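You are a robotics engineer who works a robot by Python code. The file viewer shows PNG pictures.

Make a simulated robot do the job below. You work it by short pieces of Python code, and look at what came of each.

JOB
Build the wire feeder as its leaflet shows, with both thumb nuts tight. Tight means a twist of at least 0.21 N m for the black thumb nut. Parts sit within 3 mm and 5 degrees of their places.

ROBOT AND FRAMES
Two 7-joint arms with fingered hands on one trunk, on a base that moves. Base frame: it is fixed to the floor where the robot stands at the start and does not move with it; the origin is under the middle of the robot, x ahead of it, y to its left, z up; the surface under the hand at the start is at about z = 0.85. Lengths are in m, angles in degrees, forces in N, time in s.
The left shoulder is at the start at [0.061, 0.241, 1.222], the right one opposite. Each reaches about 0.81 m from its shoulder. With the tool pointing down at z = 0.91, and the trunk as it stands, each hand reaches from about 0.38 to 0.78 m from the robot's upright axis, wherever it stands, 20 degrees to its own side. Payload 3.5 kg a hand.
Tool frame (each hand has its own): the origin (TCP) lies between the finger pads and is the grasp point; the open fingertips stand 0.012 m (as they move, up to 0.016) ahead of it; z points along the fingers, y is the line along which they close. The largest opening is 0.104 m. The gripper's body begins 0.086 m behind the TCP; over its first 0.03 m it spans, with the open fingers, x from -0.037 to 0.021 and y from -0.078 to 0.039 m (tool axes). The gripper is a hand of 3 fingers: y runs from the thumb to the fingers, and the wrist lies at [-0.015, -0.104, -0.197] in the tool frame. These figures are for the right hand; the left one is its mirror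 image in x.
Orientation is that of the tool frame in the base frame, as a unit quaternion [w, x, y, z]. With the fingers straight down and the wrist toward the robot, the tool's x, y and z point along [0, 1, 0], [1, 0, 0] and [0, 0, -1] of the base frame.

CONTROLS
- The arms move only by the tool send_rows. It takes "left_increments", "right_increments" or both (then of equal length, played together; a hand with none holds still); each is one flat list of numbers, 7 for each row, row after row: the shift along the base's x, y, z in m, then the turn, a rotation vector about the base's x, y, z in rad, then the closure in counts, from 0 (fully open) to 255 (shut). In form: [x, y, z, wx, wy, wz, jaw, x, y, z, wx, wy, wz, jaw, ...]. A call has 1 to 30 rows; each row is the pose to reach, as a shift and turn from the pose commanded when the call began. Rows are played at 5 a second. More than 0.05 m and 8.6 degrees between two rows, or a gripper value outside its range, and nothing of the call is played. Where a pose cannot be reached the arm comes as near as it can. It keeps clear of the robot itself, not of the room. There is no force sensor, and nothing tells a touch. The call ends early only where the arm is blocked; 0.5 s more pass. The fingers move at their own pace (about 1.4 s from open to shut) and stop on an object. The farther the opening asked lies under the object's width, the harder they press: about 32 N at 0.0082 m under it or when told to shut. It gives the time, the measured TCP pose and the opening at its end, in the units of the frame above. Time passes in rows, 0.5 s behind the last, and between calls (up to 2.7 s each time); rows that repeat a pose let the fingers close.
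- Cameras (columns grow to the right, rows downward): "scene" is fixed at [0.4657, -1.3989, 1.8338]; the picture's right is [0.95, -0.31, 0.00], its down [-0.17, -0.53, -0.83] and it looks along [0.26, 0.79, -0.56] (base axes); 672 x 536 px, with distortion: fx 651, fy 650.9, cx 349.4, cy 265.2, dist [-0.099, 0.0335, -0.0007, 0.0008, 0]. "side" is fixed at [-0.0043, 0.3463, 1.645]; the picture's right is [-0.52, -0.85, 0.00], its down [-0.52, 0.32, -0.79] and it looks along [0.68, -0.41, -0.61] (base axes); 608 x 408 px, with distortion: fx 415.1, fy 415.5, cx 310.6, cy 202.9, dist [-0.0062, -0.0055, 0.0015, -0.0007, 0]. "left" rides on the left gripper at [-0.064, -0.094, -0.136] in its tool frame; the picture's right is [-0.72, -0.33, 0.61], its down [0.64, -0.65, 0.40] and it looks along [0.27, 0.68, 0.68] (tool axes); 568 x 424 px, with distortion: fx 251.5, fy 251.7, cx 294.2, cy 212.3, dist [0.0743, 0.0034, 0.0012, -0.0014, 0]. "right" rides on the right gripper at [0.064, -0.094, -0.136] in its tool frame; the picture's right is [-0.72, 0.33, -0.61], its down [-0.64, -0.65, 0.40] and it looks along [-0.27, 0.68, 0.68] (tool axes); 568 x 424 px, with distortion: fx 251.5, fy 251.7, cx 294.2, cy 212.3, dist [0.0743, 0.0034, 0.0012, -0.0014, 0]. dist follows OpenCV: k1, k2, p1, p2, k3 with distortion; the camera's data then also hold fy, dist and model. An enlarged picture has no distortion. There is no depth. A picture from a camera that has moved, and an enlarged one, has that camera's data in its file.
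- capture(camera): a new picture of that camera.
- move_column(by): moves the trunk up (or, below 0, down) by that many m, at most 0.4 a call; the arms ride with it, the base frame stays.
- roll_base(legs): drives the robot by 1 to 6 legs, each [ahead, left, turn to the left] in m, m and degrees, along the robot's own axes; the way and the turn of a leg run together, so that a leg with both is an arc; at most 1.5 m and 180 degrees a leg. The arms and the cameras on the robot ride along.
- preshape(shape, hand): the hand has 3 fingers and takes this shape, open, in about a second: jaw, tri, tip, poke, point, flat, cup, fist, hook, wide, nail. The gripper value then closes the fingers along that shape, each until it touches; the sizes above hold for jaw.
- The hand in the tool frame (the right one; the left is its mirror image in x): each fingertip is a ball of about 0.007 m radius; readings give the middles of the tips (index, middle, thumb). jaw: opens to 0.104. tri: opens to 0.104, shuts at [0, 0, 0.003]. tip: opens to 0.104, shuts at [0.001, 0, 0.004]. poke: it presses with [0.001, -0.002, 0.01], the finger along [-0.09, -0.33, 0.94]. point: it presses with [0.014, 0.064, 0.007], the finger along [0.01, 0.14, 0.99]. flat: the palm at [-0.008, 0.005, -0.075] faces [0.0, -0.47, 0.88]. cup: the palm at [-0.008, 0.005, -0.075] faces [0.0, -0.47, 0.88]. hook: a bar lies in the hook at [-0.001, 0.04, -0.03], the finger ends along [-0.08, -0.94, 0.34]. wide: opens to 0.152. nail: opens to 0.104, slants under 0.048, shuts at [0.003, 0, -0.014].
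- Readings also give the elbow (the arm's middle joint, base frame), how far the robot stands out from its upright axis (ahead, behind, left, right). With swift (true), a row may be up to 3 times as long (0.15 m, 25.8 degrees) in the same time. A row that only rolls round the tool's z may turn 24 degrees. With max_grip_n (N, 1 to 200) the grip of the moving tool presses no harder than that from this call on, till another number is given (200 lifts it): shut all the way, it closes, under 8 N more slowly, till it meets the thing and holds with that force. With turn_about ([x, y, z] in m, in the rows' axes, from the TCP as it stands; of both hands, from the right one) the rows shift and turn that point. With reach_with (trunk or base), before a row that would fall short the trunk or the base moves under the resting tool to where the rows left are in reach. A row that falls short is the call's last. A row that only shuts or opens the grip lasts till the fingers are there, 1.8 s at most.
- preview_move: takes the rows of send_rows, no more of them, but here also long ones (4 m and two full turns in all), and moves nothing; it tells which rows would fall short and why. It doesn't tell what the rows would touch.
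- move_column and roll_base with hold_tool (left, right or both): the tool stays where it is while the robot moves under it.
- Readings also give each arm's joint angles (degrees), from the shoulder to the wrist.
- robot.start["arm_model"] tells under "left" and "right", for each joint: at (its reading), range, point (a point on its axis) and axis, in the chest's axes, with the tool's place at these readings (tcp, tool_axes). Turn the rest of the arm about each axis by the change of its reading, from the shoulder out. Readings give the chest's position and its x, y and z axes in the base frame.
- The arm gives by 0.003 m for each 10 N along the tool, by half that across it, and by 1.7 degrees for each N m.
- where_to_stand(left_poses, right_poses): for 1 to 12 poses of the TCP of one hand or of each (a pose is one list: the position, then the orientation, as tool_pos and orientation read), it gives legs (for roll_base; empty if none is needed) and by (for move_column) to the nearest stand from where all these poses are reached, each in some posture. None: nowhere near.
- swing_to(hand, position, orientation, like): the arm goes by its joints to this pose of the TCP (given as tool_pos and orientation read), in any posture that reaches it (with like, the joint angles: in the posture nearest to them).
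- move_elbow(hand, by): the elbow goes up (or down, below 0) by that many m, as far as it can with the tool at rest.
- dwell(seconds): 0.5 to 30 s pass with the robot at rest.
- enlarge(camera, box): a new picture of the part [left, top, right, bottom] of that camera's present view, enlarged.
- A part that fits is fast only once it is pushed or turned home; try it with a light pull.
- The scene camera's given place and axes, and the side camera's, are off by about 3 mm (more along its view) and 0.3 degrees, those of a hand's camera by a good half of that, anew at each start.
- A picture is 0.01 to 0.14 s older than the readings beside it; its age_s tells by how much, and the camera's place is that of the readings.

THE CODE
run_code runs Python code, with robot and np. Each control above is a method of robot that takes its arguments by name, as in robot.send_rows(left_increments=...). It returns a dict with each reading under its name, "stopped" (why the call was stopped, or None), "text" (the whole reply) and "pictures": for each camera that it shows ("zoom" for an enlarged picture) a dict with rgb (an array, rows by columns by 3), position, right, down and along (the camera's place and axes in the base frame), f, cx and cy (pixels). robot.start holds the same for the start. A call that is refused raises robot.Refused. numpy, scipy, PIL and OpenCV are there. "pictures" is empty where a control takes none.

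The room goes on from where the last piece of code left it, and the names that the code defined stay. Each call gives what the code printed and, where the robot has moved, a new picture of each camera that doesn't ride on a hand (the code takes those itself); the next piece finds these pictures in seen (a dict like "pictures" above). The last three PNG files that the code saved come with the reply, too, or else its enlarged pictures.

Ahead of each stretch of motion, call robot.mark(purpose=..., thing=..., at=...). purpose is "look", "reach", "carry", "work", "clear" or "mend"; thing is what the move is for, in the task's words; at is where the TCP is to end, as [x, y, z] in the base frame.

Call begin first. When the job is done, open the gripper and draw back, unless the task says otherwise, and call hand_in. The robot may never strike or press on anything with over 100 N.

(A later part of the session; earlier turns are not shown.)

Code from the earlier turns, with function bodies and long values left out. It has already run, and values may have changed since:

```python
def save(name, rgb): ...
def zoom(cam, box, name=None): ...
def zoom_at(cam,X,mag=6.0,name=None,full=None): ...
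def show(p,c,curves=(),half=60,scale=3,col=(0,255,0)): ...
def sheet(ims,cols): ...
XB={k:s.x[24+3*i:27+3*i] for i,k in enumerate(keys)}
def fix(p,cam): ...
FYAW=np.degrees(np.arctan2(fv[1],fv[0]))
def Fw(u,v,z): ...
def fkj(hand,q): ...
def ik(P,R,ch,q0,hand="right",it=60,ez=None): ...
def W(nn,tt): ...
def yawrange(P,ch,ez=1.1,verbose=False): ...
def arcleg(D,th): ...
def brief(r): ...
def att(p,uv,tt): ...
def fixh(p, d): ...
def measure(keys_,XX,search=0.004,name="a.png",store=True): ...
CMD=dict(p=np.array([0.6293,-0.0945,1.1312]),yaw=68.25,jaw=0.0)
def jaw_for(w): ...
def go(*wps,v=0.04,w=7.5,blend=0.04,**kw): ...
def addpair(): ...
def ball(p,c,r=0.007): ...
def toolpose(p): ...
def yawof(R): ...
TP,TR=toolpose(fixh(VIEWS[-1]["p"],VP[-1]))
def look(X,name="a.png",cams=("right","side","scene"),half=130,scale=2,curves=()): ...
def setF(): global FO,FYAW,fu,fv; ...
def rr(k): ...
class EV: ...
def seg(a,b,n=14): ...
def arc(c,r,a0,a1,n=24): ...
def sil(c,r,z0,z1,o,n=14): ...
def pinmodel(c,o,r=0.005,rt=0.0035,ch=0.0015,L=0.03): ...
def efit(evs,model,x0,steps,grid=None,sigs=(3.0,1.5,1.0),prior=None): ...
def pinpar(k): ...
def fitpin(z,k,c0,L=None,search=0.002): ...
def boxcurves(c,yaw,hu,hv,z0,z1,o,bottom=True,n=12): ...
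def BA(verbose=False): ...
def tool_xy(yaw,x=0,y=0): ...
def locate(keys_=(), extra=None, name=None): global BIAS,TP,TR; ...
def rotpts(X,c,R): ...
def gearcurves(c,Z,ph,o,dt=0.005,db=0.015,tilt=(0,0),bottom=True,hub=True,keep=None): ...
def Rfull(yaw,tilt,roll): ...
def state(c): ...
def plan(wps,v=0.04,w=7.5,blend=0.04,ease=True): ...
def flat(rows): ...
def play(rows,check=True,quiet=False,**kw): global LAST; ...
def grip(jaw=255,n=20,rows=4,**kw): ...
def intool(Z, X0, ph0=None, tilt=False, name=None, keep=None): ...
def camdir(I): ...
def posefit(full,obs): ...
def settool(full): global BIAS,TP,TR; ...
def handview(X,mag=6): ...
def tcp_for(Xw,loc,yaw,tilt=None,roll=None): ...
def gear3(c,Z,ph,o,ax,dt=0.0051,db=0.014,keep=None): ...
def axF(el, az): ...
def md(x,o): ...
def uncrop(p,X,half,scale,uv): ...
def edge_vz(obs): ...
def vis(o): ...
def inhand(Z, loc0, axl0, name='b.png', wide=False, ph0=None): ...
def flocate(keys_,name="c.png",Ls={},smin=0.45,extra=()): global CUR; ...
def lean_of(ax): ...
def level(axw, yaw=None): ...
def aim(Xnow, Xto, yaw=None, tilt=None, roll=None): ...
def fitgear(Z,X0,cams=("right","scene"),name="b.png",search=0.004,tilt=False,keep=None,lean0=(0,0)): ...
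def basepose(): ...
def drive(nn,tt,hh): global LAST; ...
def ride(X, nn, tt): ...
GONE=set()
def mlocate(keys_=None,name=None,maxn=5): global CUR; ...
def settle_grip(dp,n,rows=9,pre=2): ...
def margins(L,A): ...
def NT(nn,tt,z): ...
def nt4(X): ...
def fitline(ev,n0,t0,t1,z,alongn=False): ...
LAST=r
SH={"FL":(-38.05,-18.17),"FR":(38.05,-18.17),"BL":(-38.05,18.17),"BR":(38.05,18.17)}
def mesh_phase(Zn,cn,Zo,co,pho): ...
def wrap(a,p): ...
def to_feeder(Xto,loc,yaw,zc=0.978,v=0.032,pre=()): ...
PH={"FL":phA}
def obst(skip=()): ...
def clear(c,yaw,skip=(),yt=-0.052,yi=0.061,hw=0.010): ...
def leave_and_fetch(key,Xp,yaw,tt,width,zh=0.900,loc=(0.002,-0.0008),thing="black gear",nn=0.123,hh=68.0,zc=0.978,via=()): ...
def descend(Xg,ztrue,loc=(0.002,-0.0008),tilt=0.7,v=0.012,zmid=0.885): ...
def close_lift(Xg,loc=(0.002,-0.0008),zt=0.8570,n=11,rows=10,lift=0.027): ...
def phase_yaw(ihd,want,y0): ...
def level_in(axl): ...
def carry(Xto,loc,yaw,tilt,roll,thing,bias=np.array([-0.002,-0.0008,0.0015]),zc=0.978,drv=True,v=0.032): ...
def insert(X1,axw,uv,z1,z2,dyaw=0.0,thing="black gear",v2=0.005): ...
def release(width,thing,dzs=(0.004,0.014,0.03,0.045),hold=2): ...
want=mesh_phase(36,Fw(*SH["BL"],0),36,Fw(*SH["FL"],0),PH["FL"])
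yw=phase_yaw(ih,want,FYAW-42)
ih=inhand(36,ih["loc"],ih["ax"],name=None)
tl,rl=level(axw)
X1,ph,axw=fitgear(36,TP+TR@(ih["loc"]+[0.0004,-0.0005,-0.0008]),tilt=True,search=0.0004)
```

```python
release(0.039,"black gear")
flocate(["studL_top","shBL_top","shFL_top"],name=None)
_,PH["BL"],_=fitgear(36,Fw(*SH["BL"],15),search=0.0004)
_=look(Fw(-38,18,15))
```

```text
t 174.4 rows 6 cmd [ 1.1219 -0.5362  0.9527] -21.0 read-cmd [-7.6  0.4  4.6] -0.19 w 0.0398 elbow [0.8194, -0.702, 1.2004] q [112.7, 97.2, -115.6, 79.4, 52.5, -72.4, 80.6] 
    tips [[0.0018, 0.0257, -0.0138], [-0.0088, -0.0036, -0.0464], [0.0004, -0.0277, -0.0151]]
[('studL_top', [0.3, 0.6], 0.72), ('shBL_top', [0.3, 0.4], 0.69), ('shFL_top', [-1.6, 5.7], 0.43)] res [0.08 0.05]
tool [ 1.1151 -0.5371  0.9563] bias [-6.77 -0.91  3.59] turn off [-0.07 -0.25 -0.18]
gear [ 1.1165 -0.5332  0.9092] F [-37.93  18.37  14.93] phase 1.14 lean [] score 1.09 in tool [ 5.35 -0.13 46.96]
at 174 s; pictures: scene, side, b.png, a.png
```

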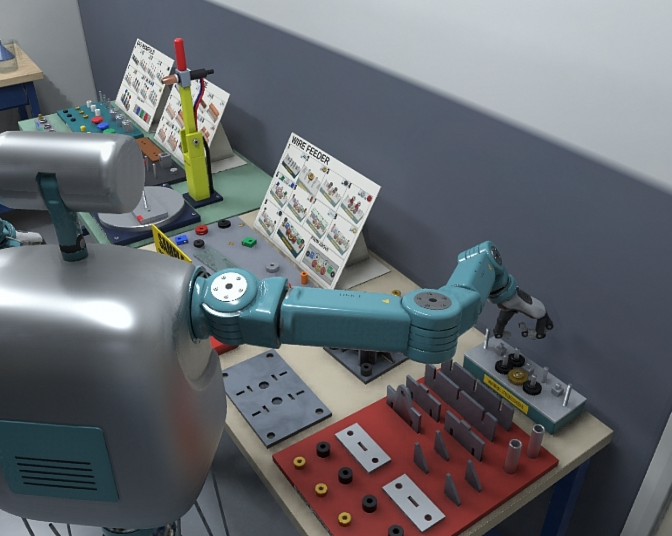

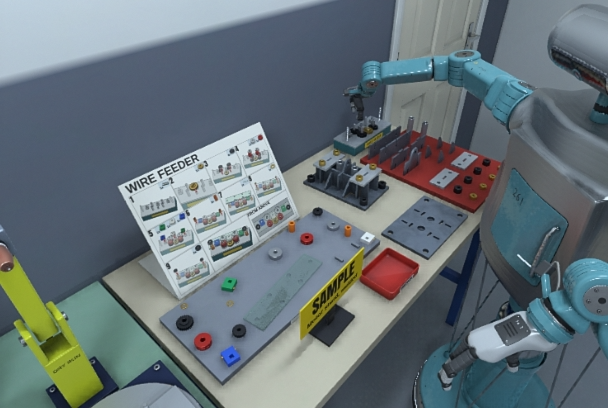

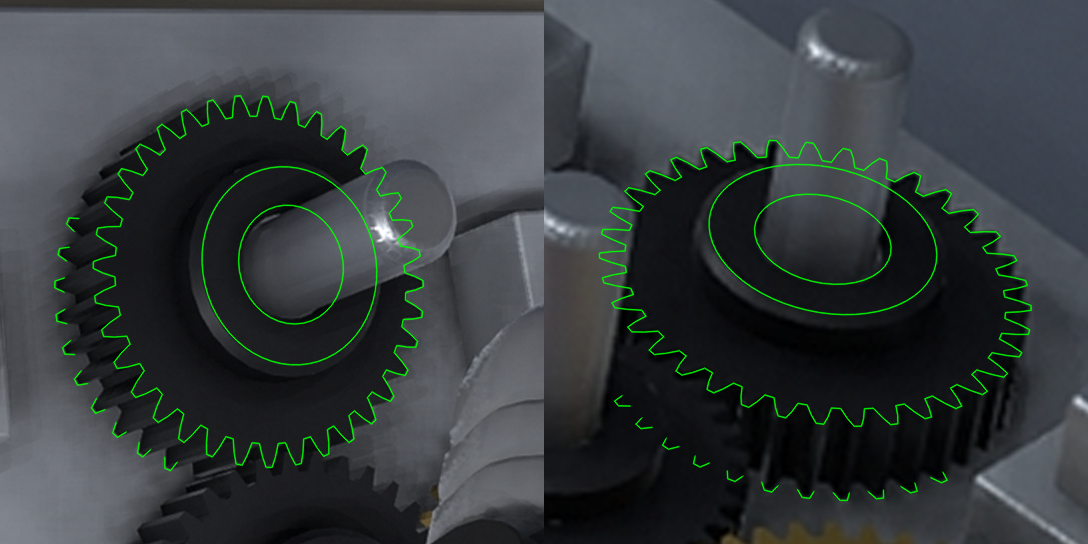

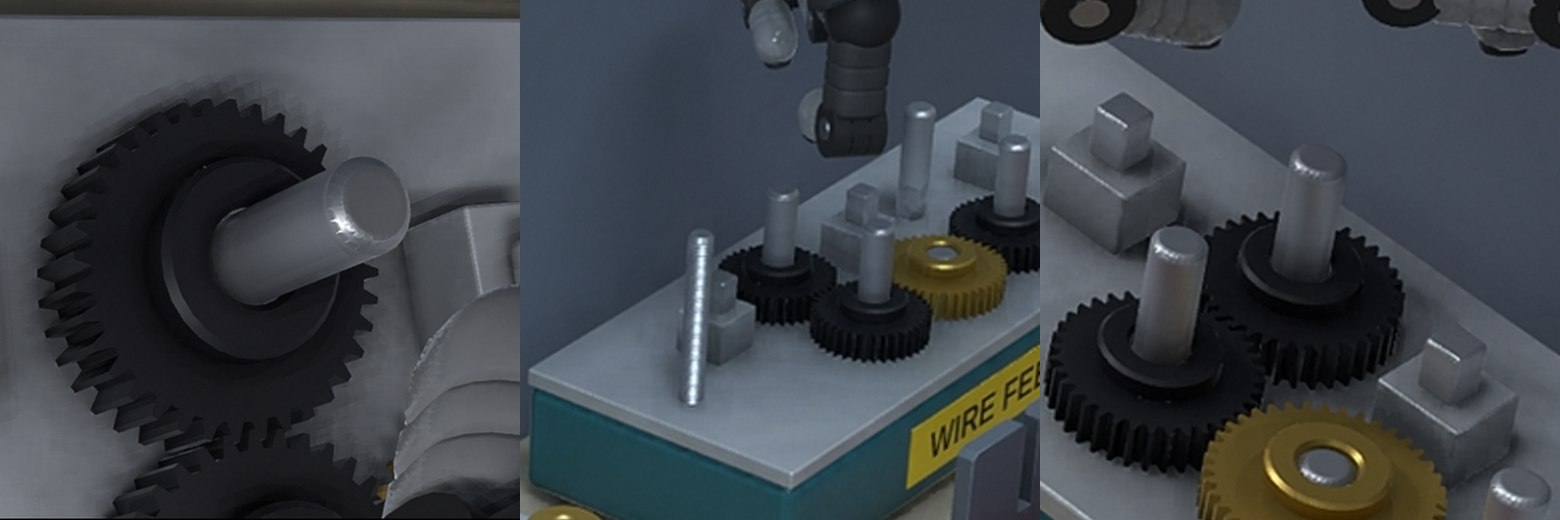

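```python
leave_and_fetch("gearD",XB["gearD"],50,0.20,0.046)
mlocate()
Xg,phg,_=fitgear(36,XB["gearD"],cams=("right","scene"),search=0.001)
_=look(XB["gearD"])
```

```text
t 177.8 rows 15 cmd [ 0.7485 -0.1046  0.978 ] 50.0 read-cmd [-7.2  3.9  0.5] 0.01 w 0.0446 elbow [0.8023, -0.4334, 1.2518] q [107.1, 43.6, -112.1, 100.0, 56.4, -66.8, 85.5] 
    tips [[0.0015, 0.0299, -0.0136], [-0.0088, -0.0036, -0.0464], [0.0016, -0.0313, -0.015]]
t 180.4 base [ 0.1744 -0.1616 67.3   ] [0.119 0.206] stopped None None cmd [0.6277 0.2765 0.978 ] read-cmd [-2.5  0.4 -0.2] -0.35 w 0.0446 elbow [0.6848, -0.0533, 1.25]
t 181.7 rows 5 cmd [0.6284 0.2861 0.9   ] 50.0 read-cmd [-2.9 -0.  -0.4] -0.24 w 0.0446 elbow [0.6743, -0.0349, 1.2085] q [98.3, 40.0, -114.8, 93.5, 48.6, -60.0, 90.1] 
    tips [[0.0015, 0.0299, -0.0136], [-0.0088, -0.0036, -0.0464], [0.0016, -0.0313, -0.015]]
[('gearD', [0.4, -1.2], 0.63), ('red2', [0.6, -1.2], 0.74)] res [0.02 0.04]
tool [0.6255 0.2875 0.8994] bias [-2.91  1.36 -0.56] turn off [-0.18 -0.11 -0.25]
gear [0.6244 0.2869 0.8804] F [-971.99 -187.04  -13.94] phase 0.55 lean [] score 1.27 in tool [ 0.5  -1.16 19.08]
at 182 s; pictures: scene, side, b.png, a.png
```

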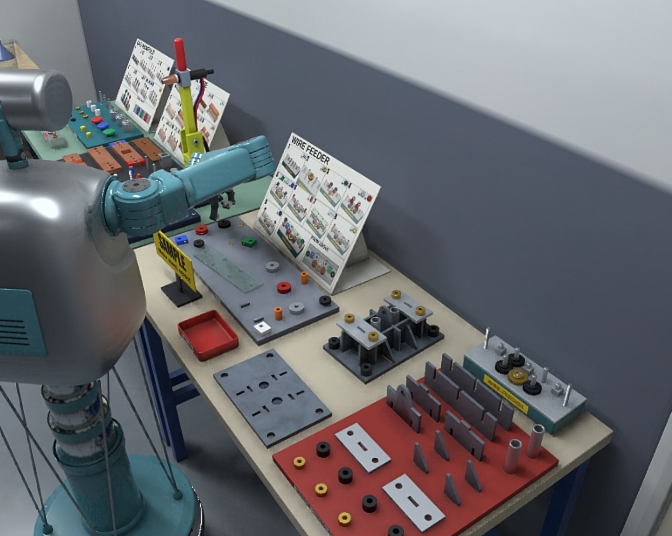

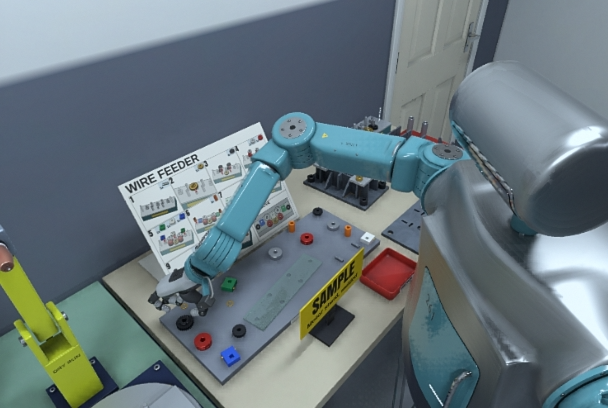

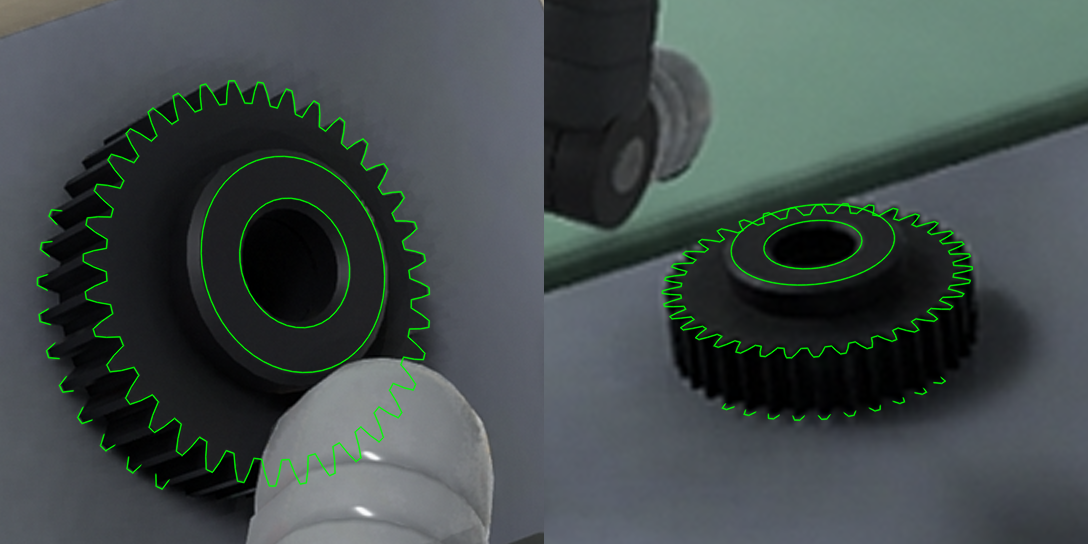

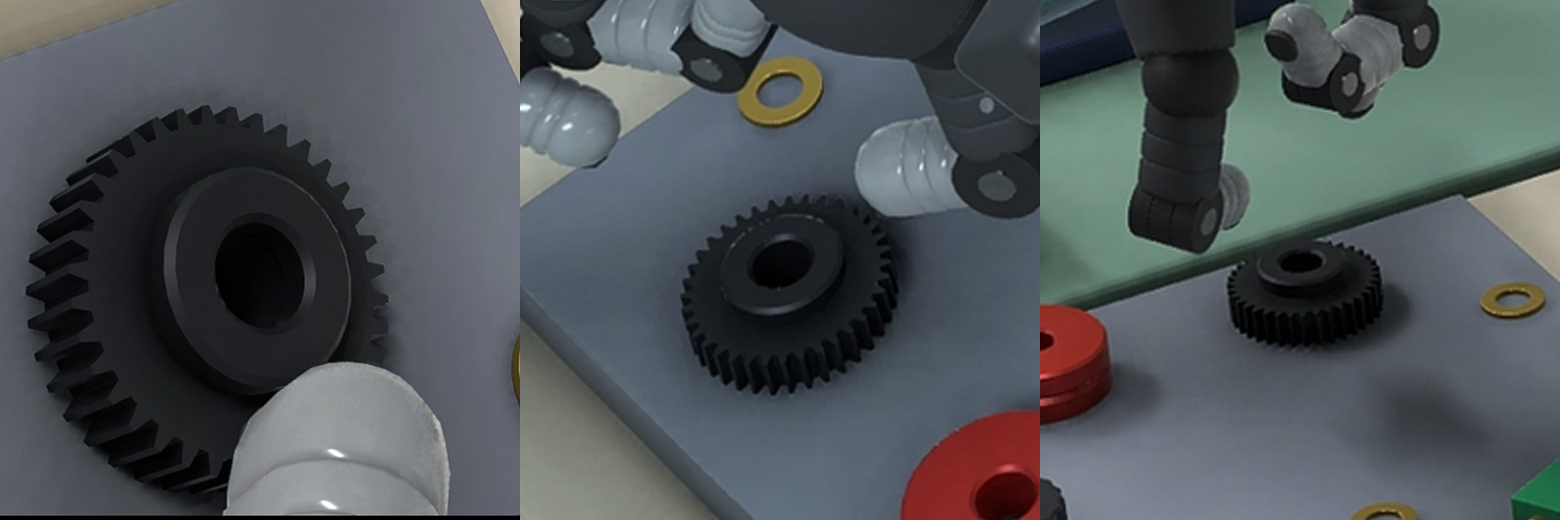

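```python
descend(Xg,0.8600)
mlocate()
Xg2,phg,_=fitgear(36,Xg,cams=("right","side"),search=0.0006)
```

```text
t 183.0 rows 5 cmd [0.6294 0.2848 0.8606] 50.0 read-cmd [-2.3  2.1  1.2] -0.24 w 0.0446 elbow [0.6699, -0.03, 1.1866] q [93.2, 38.2, -114.9, 89.4, 45.3, -57.2, 91.5] 
    tips [[0.0015, 0.0299, -0.0136], [-0.0088, -0.0036, -0.0464], [0.0016, -0.0313, -0.015]]
[('red2', [2.3, -0.0], 0.69)] res [0.04]
tool [0.6261 0.2875 0.8611] bias [-3.3   2.72  0.58] turn off [-0.18 -0.53 -0.05]
gear [0.6251 0.2867 0.8801] F [-971.66 -186.46  -14.21] phase 0.71 lean [] score 1.33 in tool [  0.06  -1.43 -18.94]
at 183 s; pictures: scene, side, b.png
```

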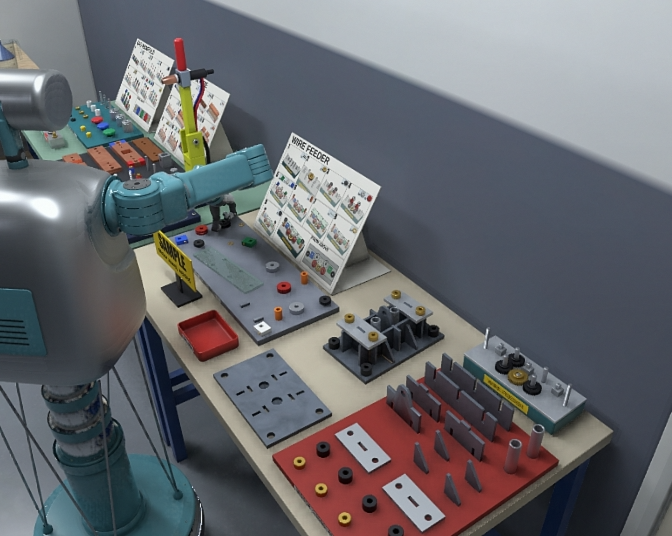

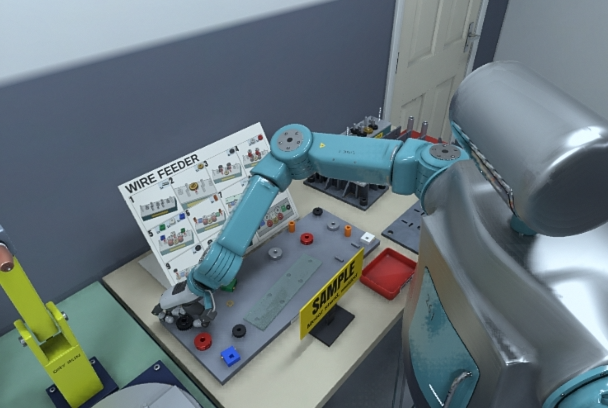

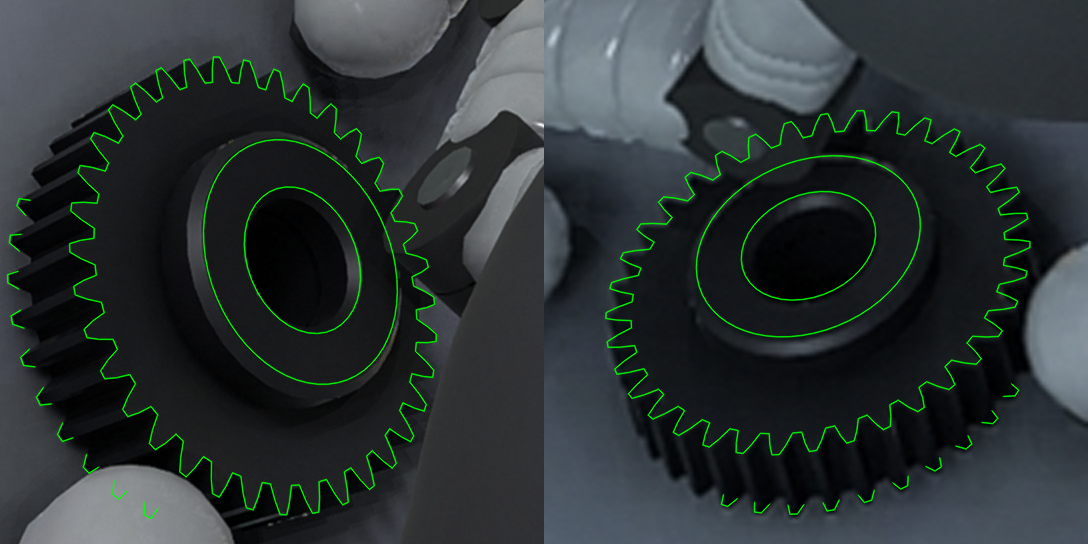

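```python
def close_lift(Xg,loc=(0.002,-0.0008),zt=0.8570,n=11,rows=10,lift=0.027,gain=1.25):
    l=TR.T@(Xg-TP)
    dp=tool_xy(CMD["yaw"],(l[0]-loc[0])*gain,l[1]-loc[1]); dp[2]=zt-TP[2]
    print("dp",dp*1000); p0=CMD["p"].copy()
    R_=[state(dict(CMD,p=p0+dp*[1,1,0.2])),state(dict(CMD,p=p0+dp))]+[state(dict(CMD,p=p0+dp,jaw=255))]*rows
    play(R_,check=False,max_grip_n=n)
    if lift: go(dict(p=CMD["p"]+[0,0,lift],v=0.007))
close_lift(Xg2)
ih=inhand(36,np.array([0.0025,-0.0007,-0.021]),np.array([0,0,-1.]))
```

```text
dp [ 1.4472 -2.0412 -4.144 ]
t 185.9 rows 12 cmd [0.6308 0.2828 0.8564] 50.0 read-cmd [-3.5  3.2  1.7] -0.35 w 0.03 elbow [0.6712, -0.0305, 1.1868] q [92.8, 38.4, -114.8, 89.4, 44.7, -56.8, 91.9] 
    tips [[0.0017, 0.0207, -0.0143], [-0.0086, -0.0031, -0.0578], [0.0023, -0.0247, -0.0154]]
t 187.4 rows 6 cmd [0.6308 0.2828 0.8834] 50.0 read-cmd [-3.4  2.6  0.5] -0.35 w 0.0288 elbow [0.6717, -0.0339, 1.1997] q [95.9, 39.4, -114.7, 91.6, 47.5, -58.7, 90.2] 
    tips [[0.0017, 0.0207, -0.0143], [-0.0081, -0.0013, -0.0591], [0.0028, -0.0236, -0.015]]
in tool mm [  2.51  -0.37 -21.13] axis [ 0.006  0.013 -1.   ] phase 0.13 score 0.71
   tips under rim top mm [  1.5 -43.    1.3] radial [21.2 10.9 23.2]
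at 187 s; pictures: scene, side, b.png
```

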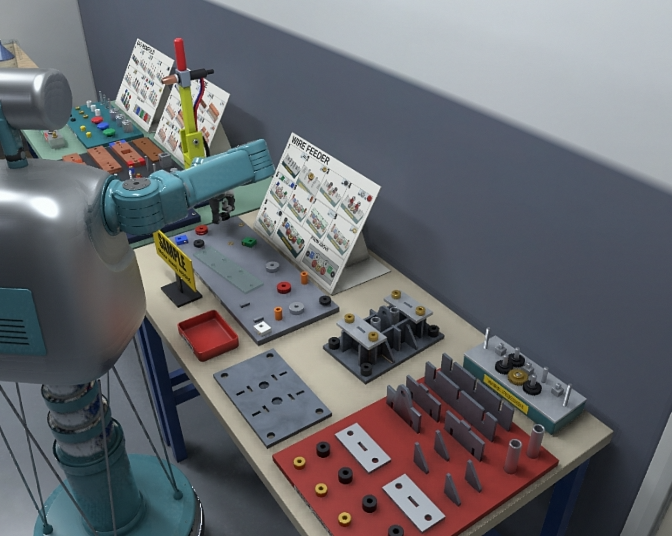

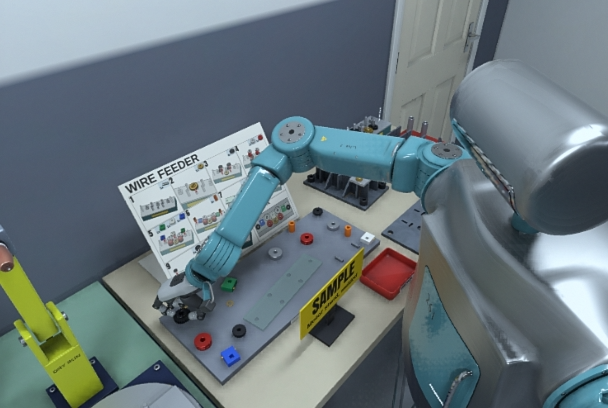

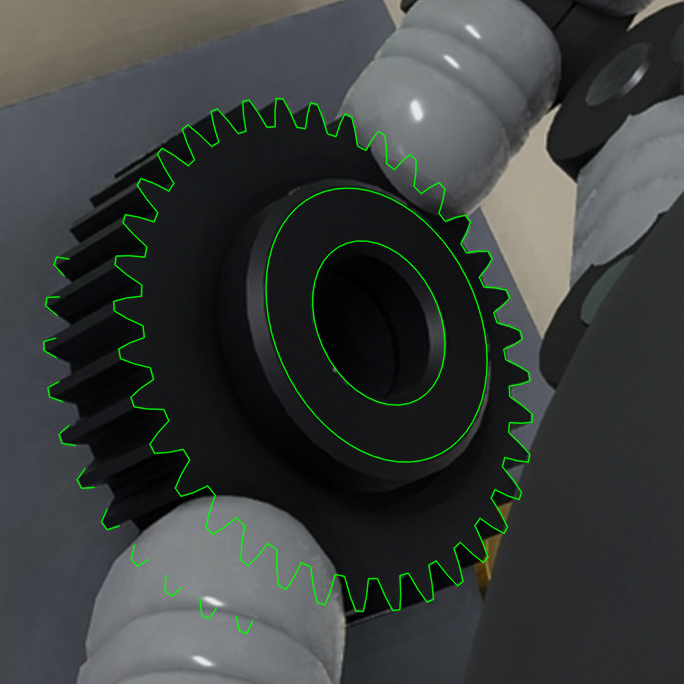

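```python
GONE.add("gearD")
want=mesh_phase(36,Fw(*SH["BR"],0),36,Fw(*SH["FR"],0),PH["FR"])+2.5; print(want)
yw=phase_yaw(ih,want,FYAW-42); tl,rl=level_in(ih["ax"]); print(yw,tl,rl)
W0=LAST["right_width"]
carry(Fw(*SH["BR"],60),ih["loc"],yw,0.5*tl,0.5*rl,"black gear",bias=np.array([-0.004,-0.0012,0.0005]))
flocate(["studL_top","shFL_top","shBL_top"])
ih=inhand(36,ih["loc"],ih["ax"],name=None)
X1,ph,axw=fitgear(36,TP+TR@ih["loc"],tilt=True,search=0.0004)
```

```text
9.705419641374789
-20.426127923049517 -0.7341840664567286 0.32168026156136875
t 189.0 rows 6 cmd [0.6308 0.2828 0.978 ] 50.0 read-cmd [-1.8  2.6 -1.7] -0.24 w 0.0288 elbow [0.6843, -0.0508, 1.2462] q [106.5, 43.0, -111.1, 97.5, 57.6, -66.3, 82.9] 
    tips [[0.0017, 0.0207, -0.0143], [-0.0081, -0.0013, -0.0591], [0.0028, -0.0236, -0.015]]
t 191.9 base [ 0.3059 -0.5617 68.1   ] [0.128 0.627] stopped None None cmd [ 0.7563 -0.1115  0.978 ] read-cmd [-3.   2.  -0.4] -0.06 w 0.0288 elbow [0.8095, -0.4422, 1.2443]
t 197.1 rows 24 cmd [ 1.1441 -0.6066  0.9327] -20.4 read-cmd [-3.2  1.1 -2.1] -0.19 w 0.0287 elbow [0.8145, -0.743, 1.1903] q [113.1, 103.3, -118.1, 76.3, 51.7, -63.6, 75.9] 
    tips [[0.0024, 0.0214, -0.0137], [-0.0081, -0.0013, -0.0591], [0.0023, -0.0229, -0.0145]]
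studL_top out of view
[('shFL_top', [-1.3, 0.2], 0.68), ('shBL_top', [-0.8, -0.4], 0.65)] res [0.37 0.28]
tool [ 1.1402 -0.6061  0.9307] bias [-3.93  0.51 -1.95] turn off [-0.66 -0.19 -0.11]
in tool mm [  3.03  -0.66 -21.12] axis [-0.009  0.001 -1.   ] phase 0.54 score 0.72
   tips under rim top mm [  2.3 -43.2   1.5] radial [22.1 10.8 22.2]
gear [ 1.1403 -0.6026  0.952 ] F [35.4  18.85 57.72] phase 9.91 lean [-0.15 -0.51] score 1.1 in tool [  3.16  -0.83 -21.33]
at 197 s; pictures: scene, side, c.png, b.png
```

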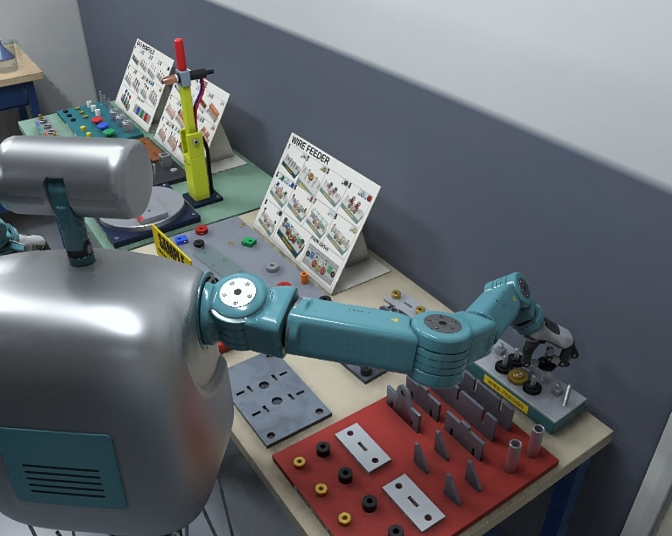

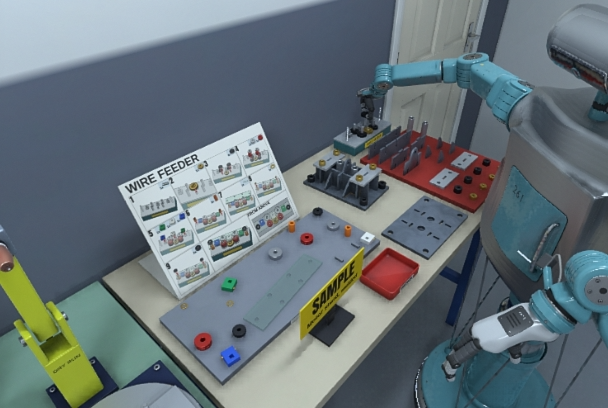

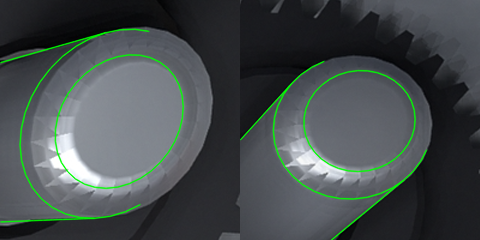

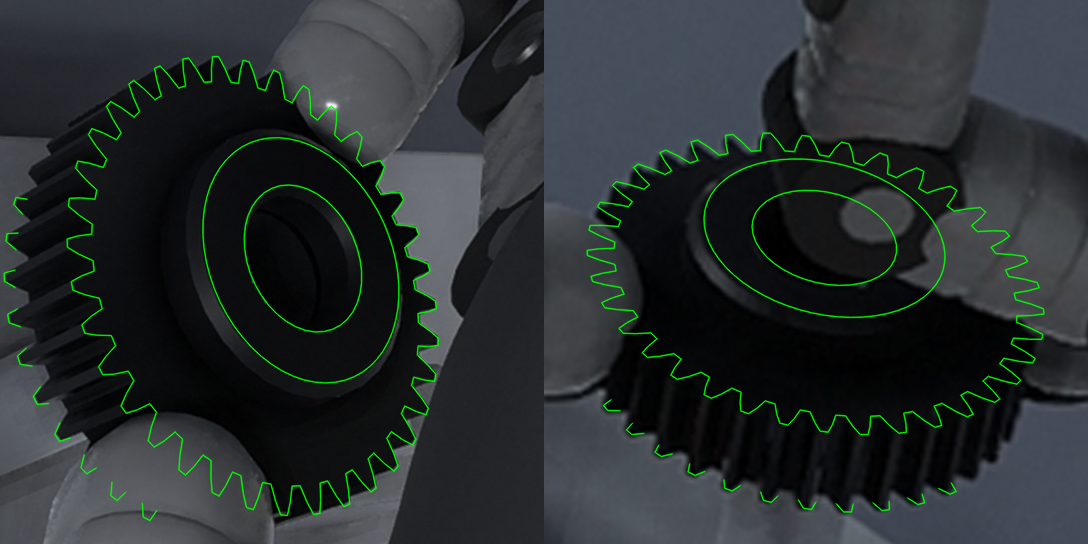

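```python
flocate(["shFL_top","shBL_top"],Ls={"shFL_top":0.006,"shBL_top":0.012})
X1,ph,axw=fitgear(36,TP+TR@ih["loc"],tilt=True,search=0.0004)
```

```text
[('shFL_top', [-1.2, 0.0], 0.78), ('shBL_top', [-0.8, -0.4], 0.78)] res [0.27 0.23]
tool [ 1.1402 -0.606   0.9308] bias [-3.97  0.59 -1.91] turn off [-0.66 -0.19 -0.11]
gear [ 1.1403 -0.6026  0.952 ] F [35.39 18.86 57.69] phase 9.9 lean [-0.16 -0.49] score 1.13 in tool [  3.12  -0.76 -21.26]
at 197 s; pictures: c.png, b.png
```

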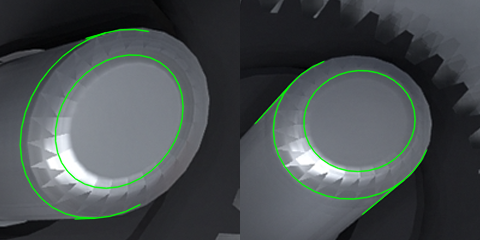

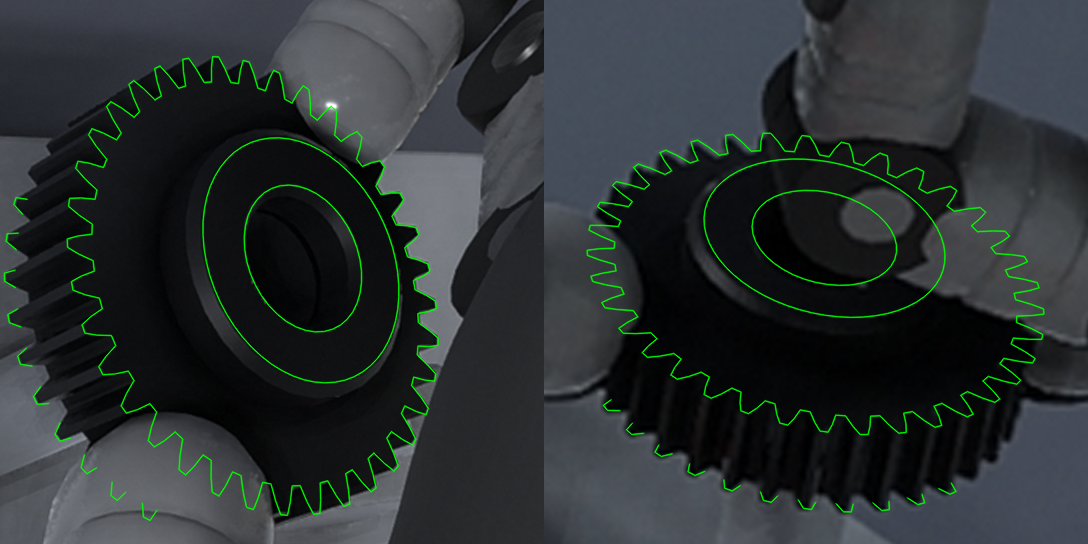

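```python
tl,rl=level(axw)
go(aim(X1,Fw(SH["BR"][0]+0.2,SH["BR"][1],56.3),tilt=tl,roll=rl),v=0.003)
flocate(["shBL_top"],name=None)
X1,ph,axw=fitgear(36,TP+TR@(ih["loc"]),tilt=True,search=0.0004)
```

```text
t 197.7 rows 2 cmd [ 1.1442 -0.6094  0.9313] -20.4 read-cmd [-3.3  1.9 -2.3] -0.19 w 0.0287 elbow [0.8145, -0.743, 1.1903] q [113.1, 103.2, -118.1, 75.5, 52.6, -63.3, 74.9] 
    tips [[0.0024, 0.0214, -0.0137], [-0.0081, -0.0013, -0.0591], [0.0023, -0.0229, -0.0145]]
[('shBL_top', [-0.6, 0.4], 0.7)] res [0.02]
tool [ 1.1406 -0.6081  0.93  ] bias [-3.57  1.32 -1.23] turn off [-0.51 -0.27 -0.11]
gear [ 1.1411 -0.6049  0.9512] F [37.86 18.82 56.88] phase 9.96 lean [ 0.06 -0.08] score 1.17 in tool [  3.07  -0.61 -21.15]
at 198 s; pictures: scene, side, b.png
```

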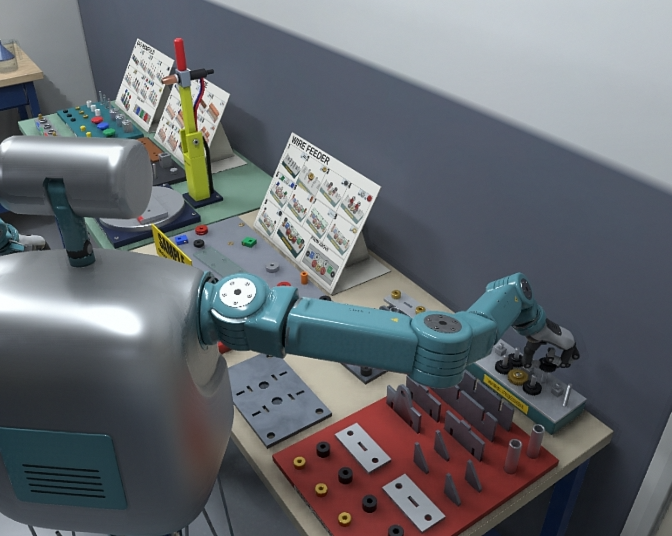

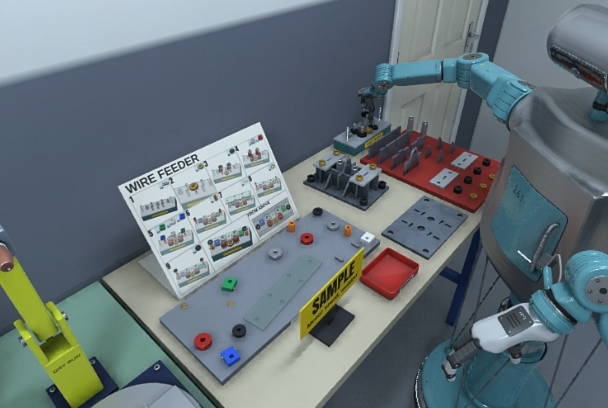

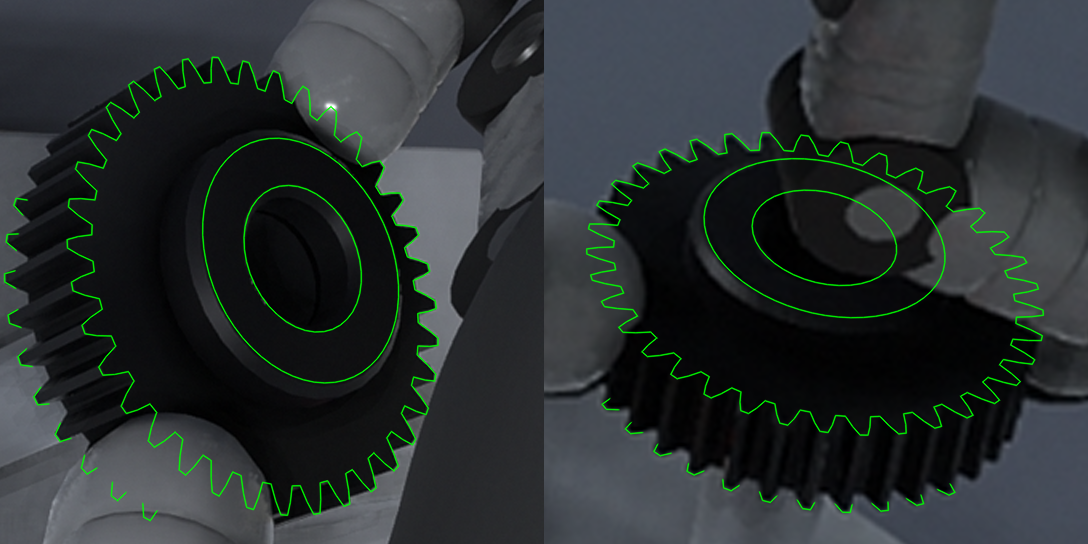

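```python
insert(X1,axw,SH["BR"],55.3,35.0)
_=look(Fw(38,18,32))
```

```text
t 199.4 rows 7 cmd [ 1.1436 -0.6099  0.9094] -20.4 read-cmd [-3.6  2.  -0.3] -0.1 w 0.0287 elbow [0.817, -0.7372, 1.1894] q [111.5, 101.8, -122.1, 73.9, 53.6, -58.9, 77.9] 
    tips [[0.0024, 0.0214, -0.0137], [-0.0081, -0.0013, -0.0591], [0.0023, -0.0229, -0.0145]]
at 199 s; pictures: scene, side, a.png
```

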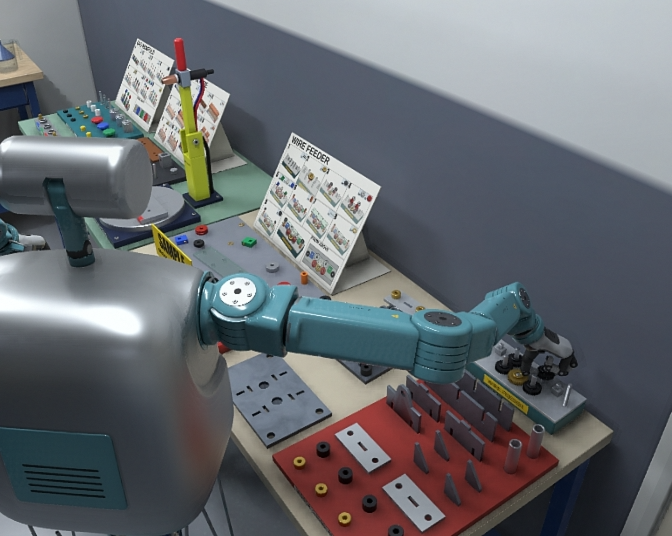

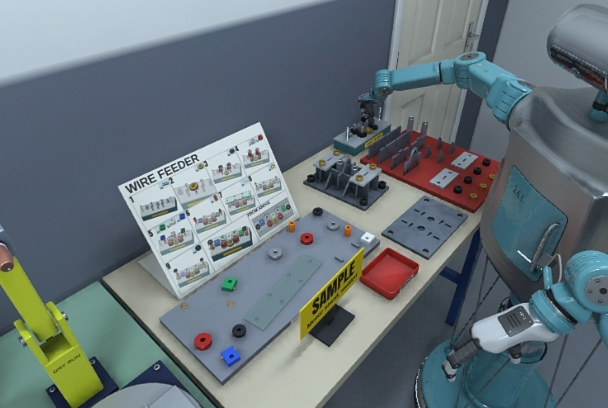

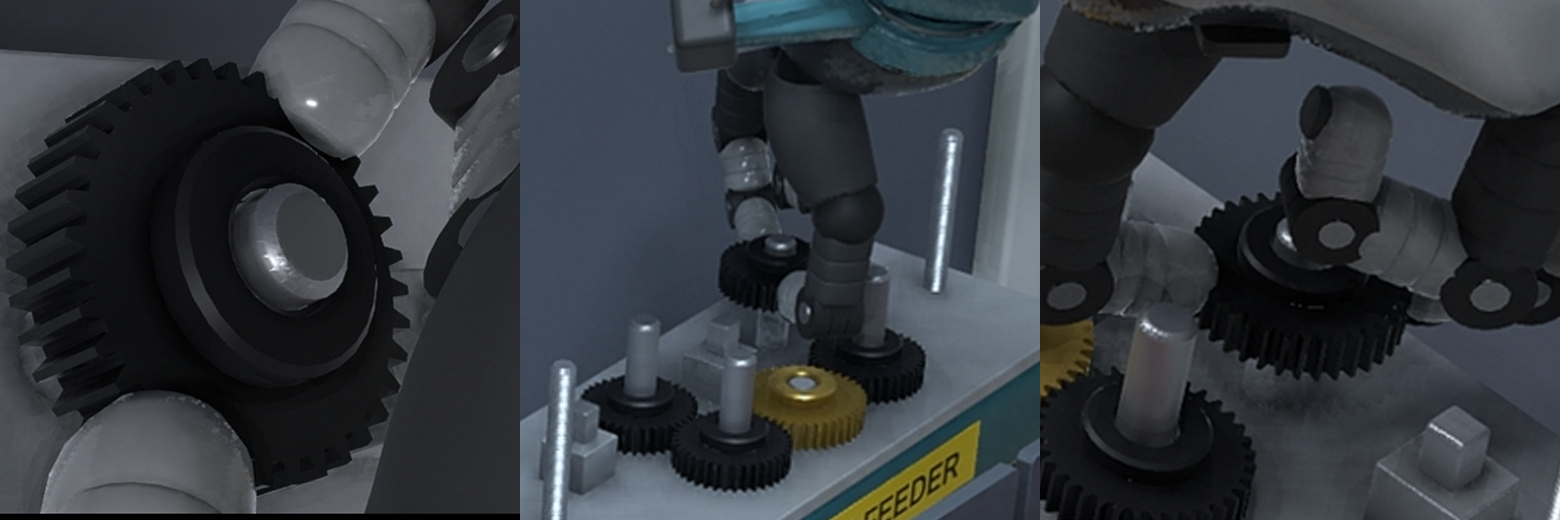

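```python
release(0.039,"black gear")
flocate(["shBL_top","shBR_top"],name=None)
_,PH["BR"],_=fitgear(36,Fw(*SH["BR"],15),search=0.0004)
for g in ("red1","red2","grey1","grey2"):
    print(g,[(y,round(clear(XB[g],y,(g,),-0.054,0.063)[0]*1000),clear(XB[g],y,(g,),-0.054,0.063)[1]) for y in range(-50,130,10) if clear(XB[g],y,(g,),-0.054,0.063)[0]>0.002])
z=zoom("side",[115,115,305,305]); save("a.png",z["rgb"])
ims=[show(fix(zoom_at("side",XB[g]),"side"),XB[g]-[0,0,0.006],(),65,3) for g in ("red1","red2","grey1","grey2")]+[show(fix(zoom_at("scene",XB[g]),"scene"),XB[g]-[0,0,0.006],(),65,3) for g in ("red1","red2","grey1","grey2")]
save("c.png",sheet(ims,4))
```

```text
t 202.0 rows 6 cmd [ 1.1436 -0.6099  0.9544] -20.4 read-cmd [-3.3  1.4 -1. ] -0.1 w 0.0395 elbow [0.8131, -0.7465, 1.1908] q [112.1, 104.3, -112.2, 77.0, 52.3, -67.3, 72.1] 
    tips [[0.0027, 0.0255, -0.0142], [-0.0088, -0.0034, -0.0469], [0.0009, -0.0277, -0.0145]]
[('shBL_top', [-0.7, 0.5], 0.71), ('shBR_top', [-1.1, 0.9], 0.61)] res [0.09 0.13]
tool [ 1.1403 -0.6086  0.9547] bias [-3.33  1.28  0.31] turn off [-0.65 -0.35 -0.1 ]
gear [ 1.1403 -0.6056  0.9096] F [38.26 17.9  15.29] phase 7.25 lean [] score 1.12 in tool [ 3.15 -1.29 45.09]
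red1 [(-50, 9, 'plate0_1'), (-40, 5, 'plate0_1'), (-30, 5, 'plate0_1'), (-20, 9, 'plate0_1'), (-10, 5, 'sp2'), (40, 7, 'sp2'), (50, 16, 'sp2'), (60, 24, 'sp2'), (70, 28, 'grey1'), (80, 23, 'grey2'), (90, 20, 'grey2'), (100, 20, 'grey2'), (110, 20, 'plate0_1'), (120, 11, 'plate0_1')]
red2 [(-50, 37, 'nut2'), (-40, 36, 'blue'), (-30, 31, 'blue'), (-20, 23, 'blue'), (-10, 16, 'blue'), (0, 9, 'blue'), (10, 3, 'blue'), (50, 5, 'blue'), (60, 12, 'blue'), (70, 9, 'nut2'), (80, 9, 'nut2'), (90, 11, 'nut2'), (100, 16, 'nut2'), (110, 22, 'nut2'), (120, 29, 'nut2')]
grey1 [(-50, 28, 'sp1'), (-40, 25, 'sp1'), (-30, 17, 'nut1'), (-20, 9, 'nut1'), (50, 6, 'sp1'), (60, 14, 'sp1'), (70, 20, 'sp1'), (80, 16, 'red1'), (90, 12, 'red1'), (100, 12, 'red1'), (110, 15, 'red1'), (120, 22, 'red1')]
grey2 [(-50, 36, 'sp2'), (-40, 33, 'plate8_1'), (-30, 27, 'plate7_1'), (-20, 21, 'plate7_1'), (-10, 16, 'plate6_1'), (0, 12, 'plate6_1'), (10, 9, 'plate5_1'), (20, 8, 'plate4_1'), (30, 8, 'plate3_1'), (40, 10, 'plate3_1'), (50, 12, 'plate2_1'), (60, 16, 'plate1_1'), (70, 21, 'plate1_1'), (80, 26, 'plate0_1'), (90, 29, 'red1'), (100, 29, 'red1'), (110, 32, 'red1'), (120, 36, 'red1')]
at 202 s; pictures: scene, side, b.png, a.png, c.png
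```

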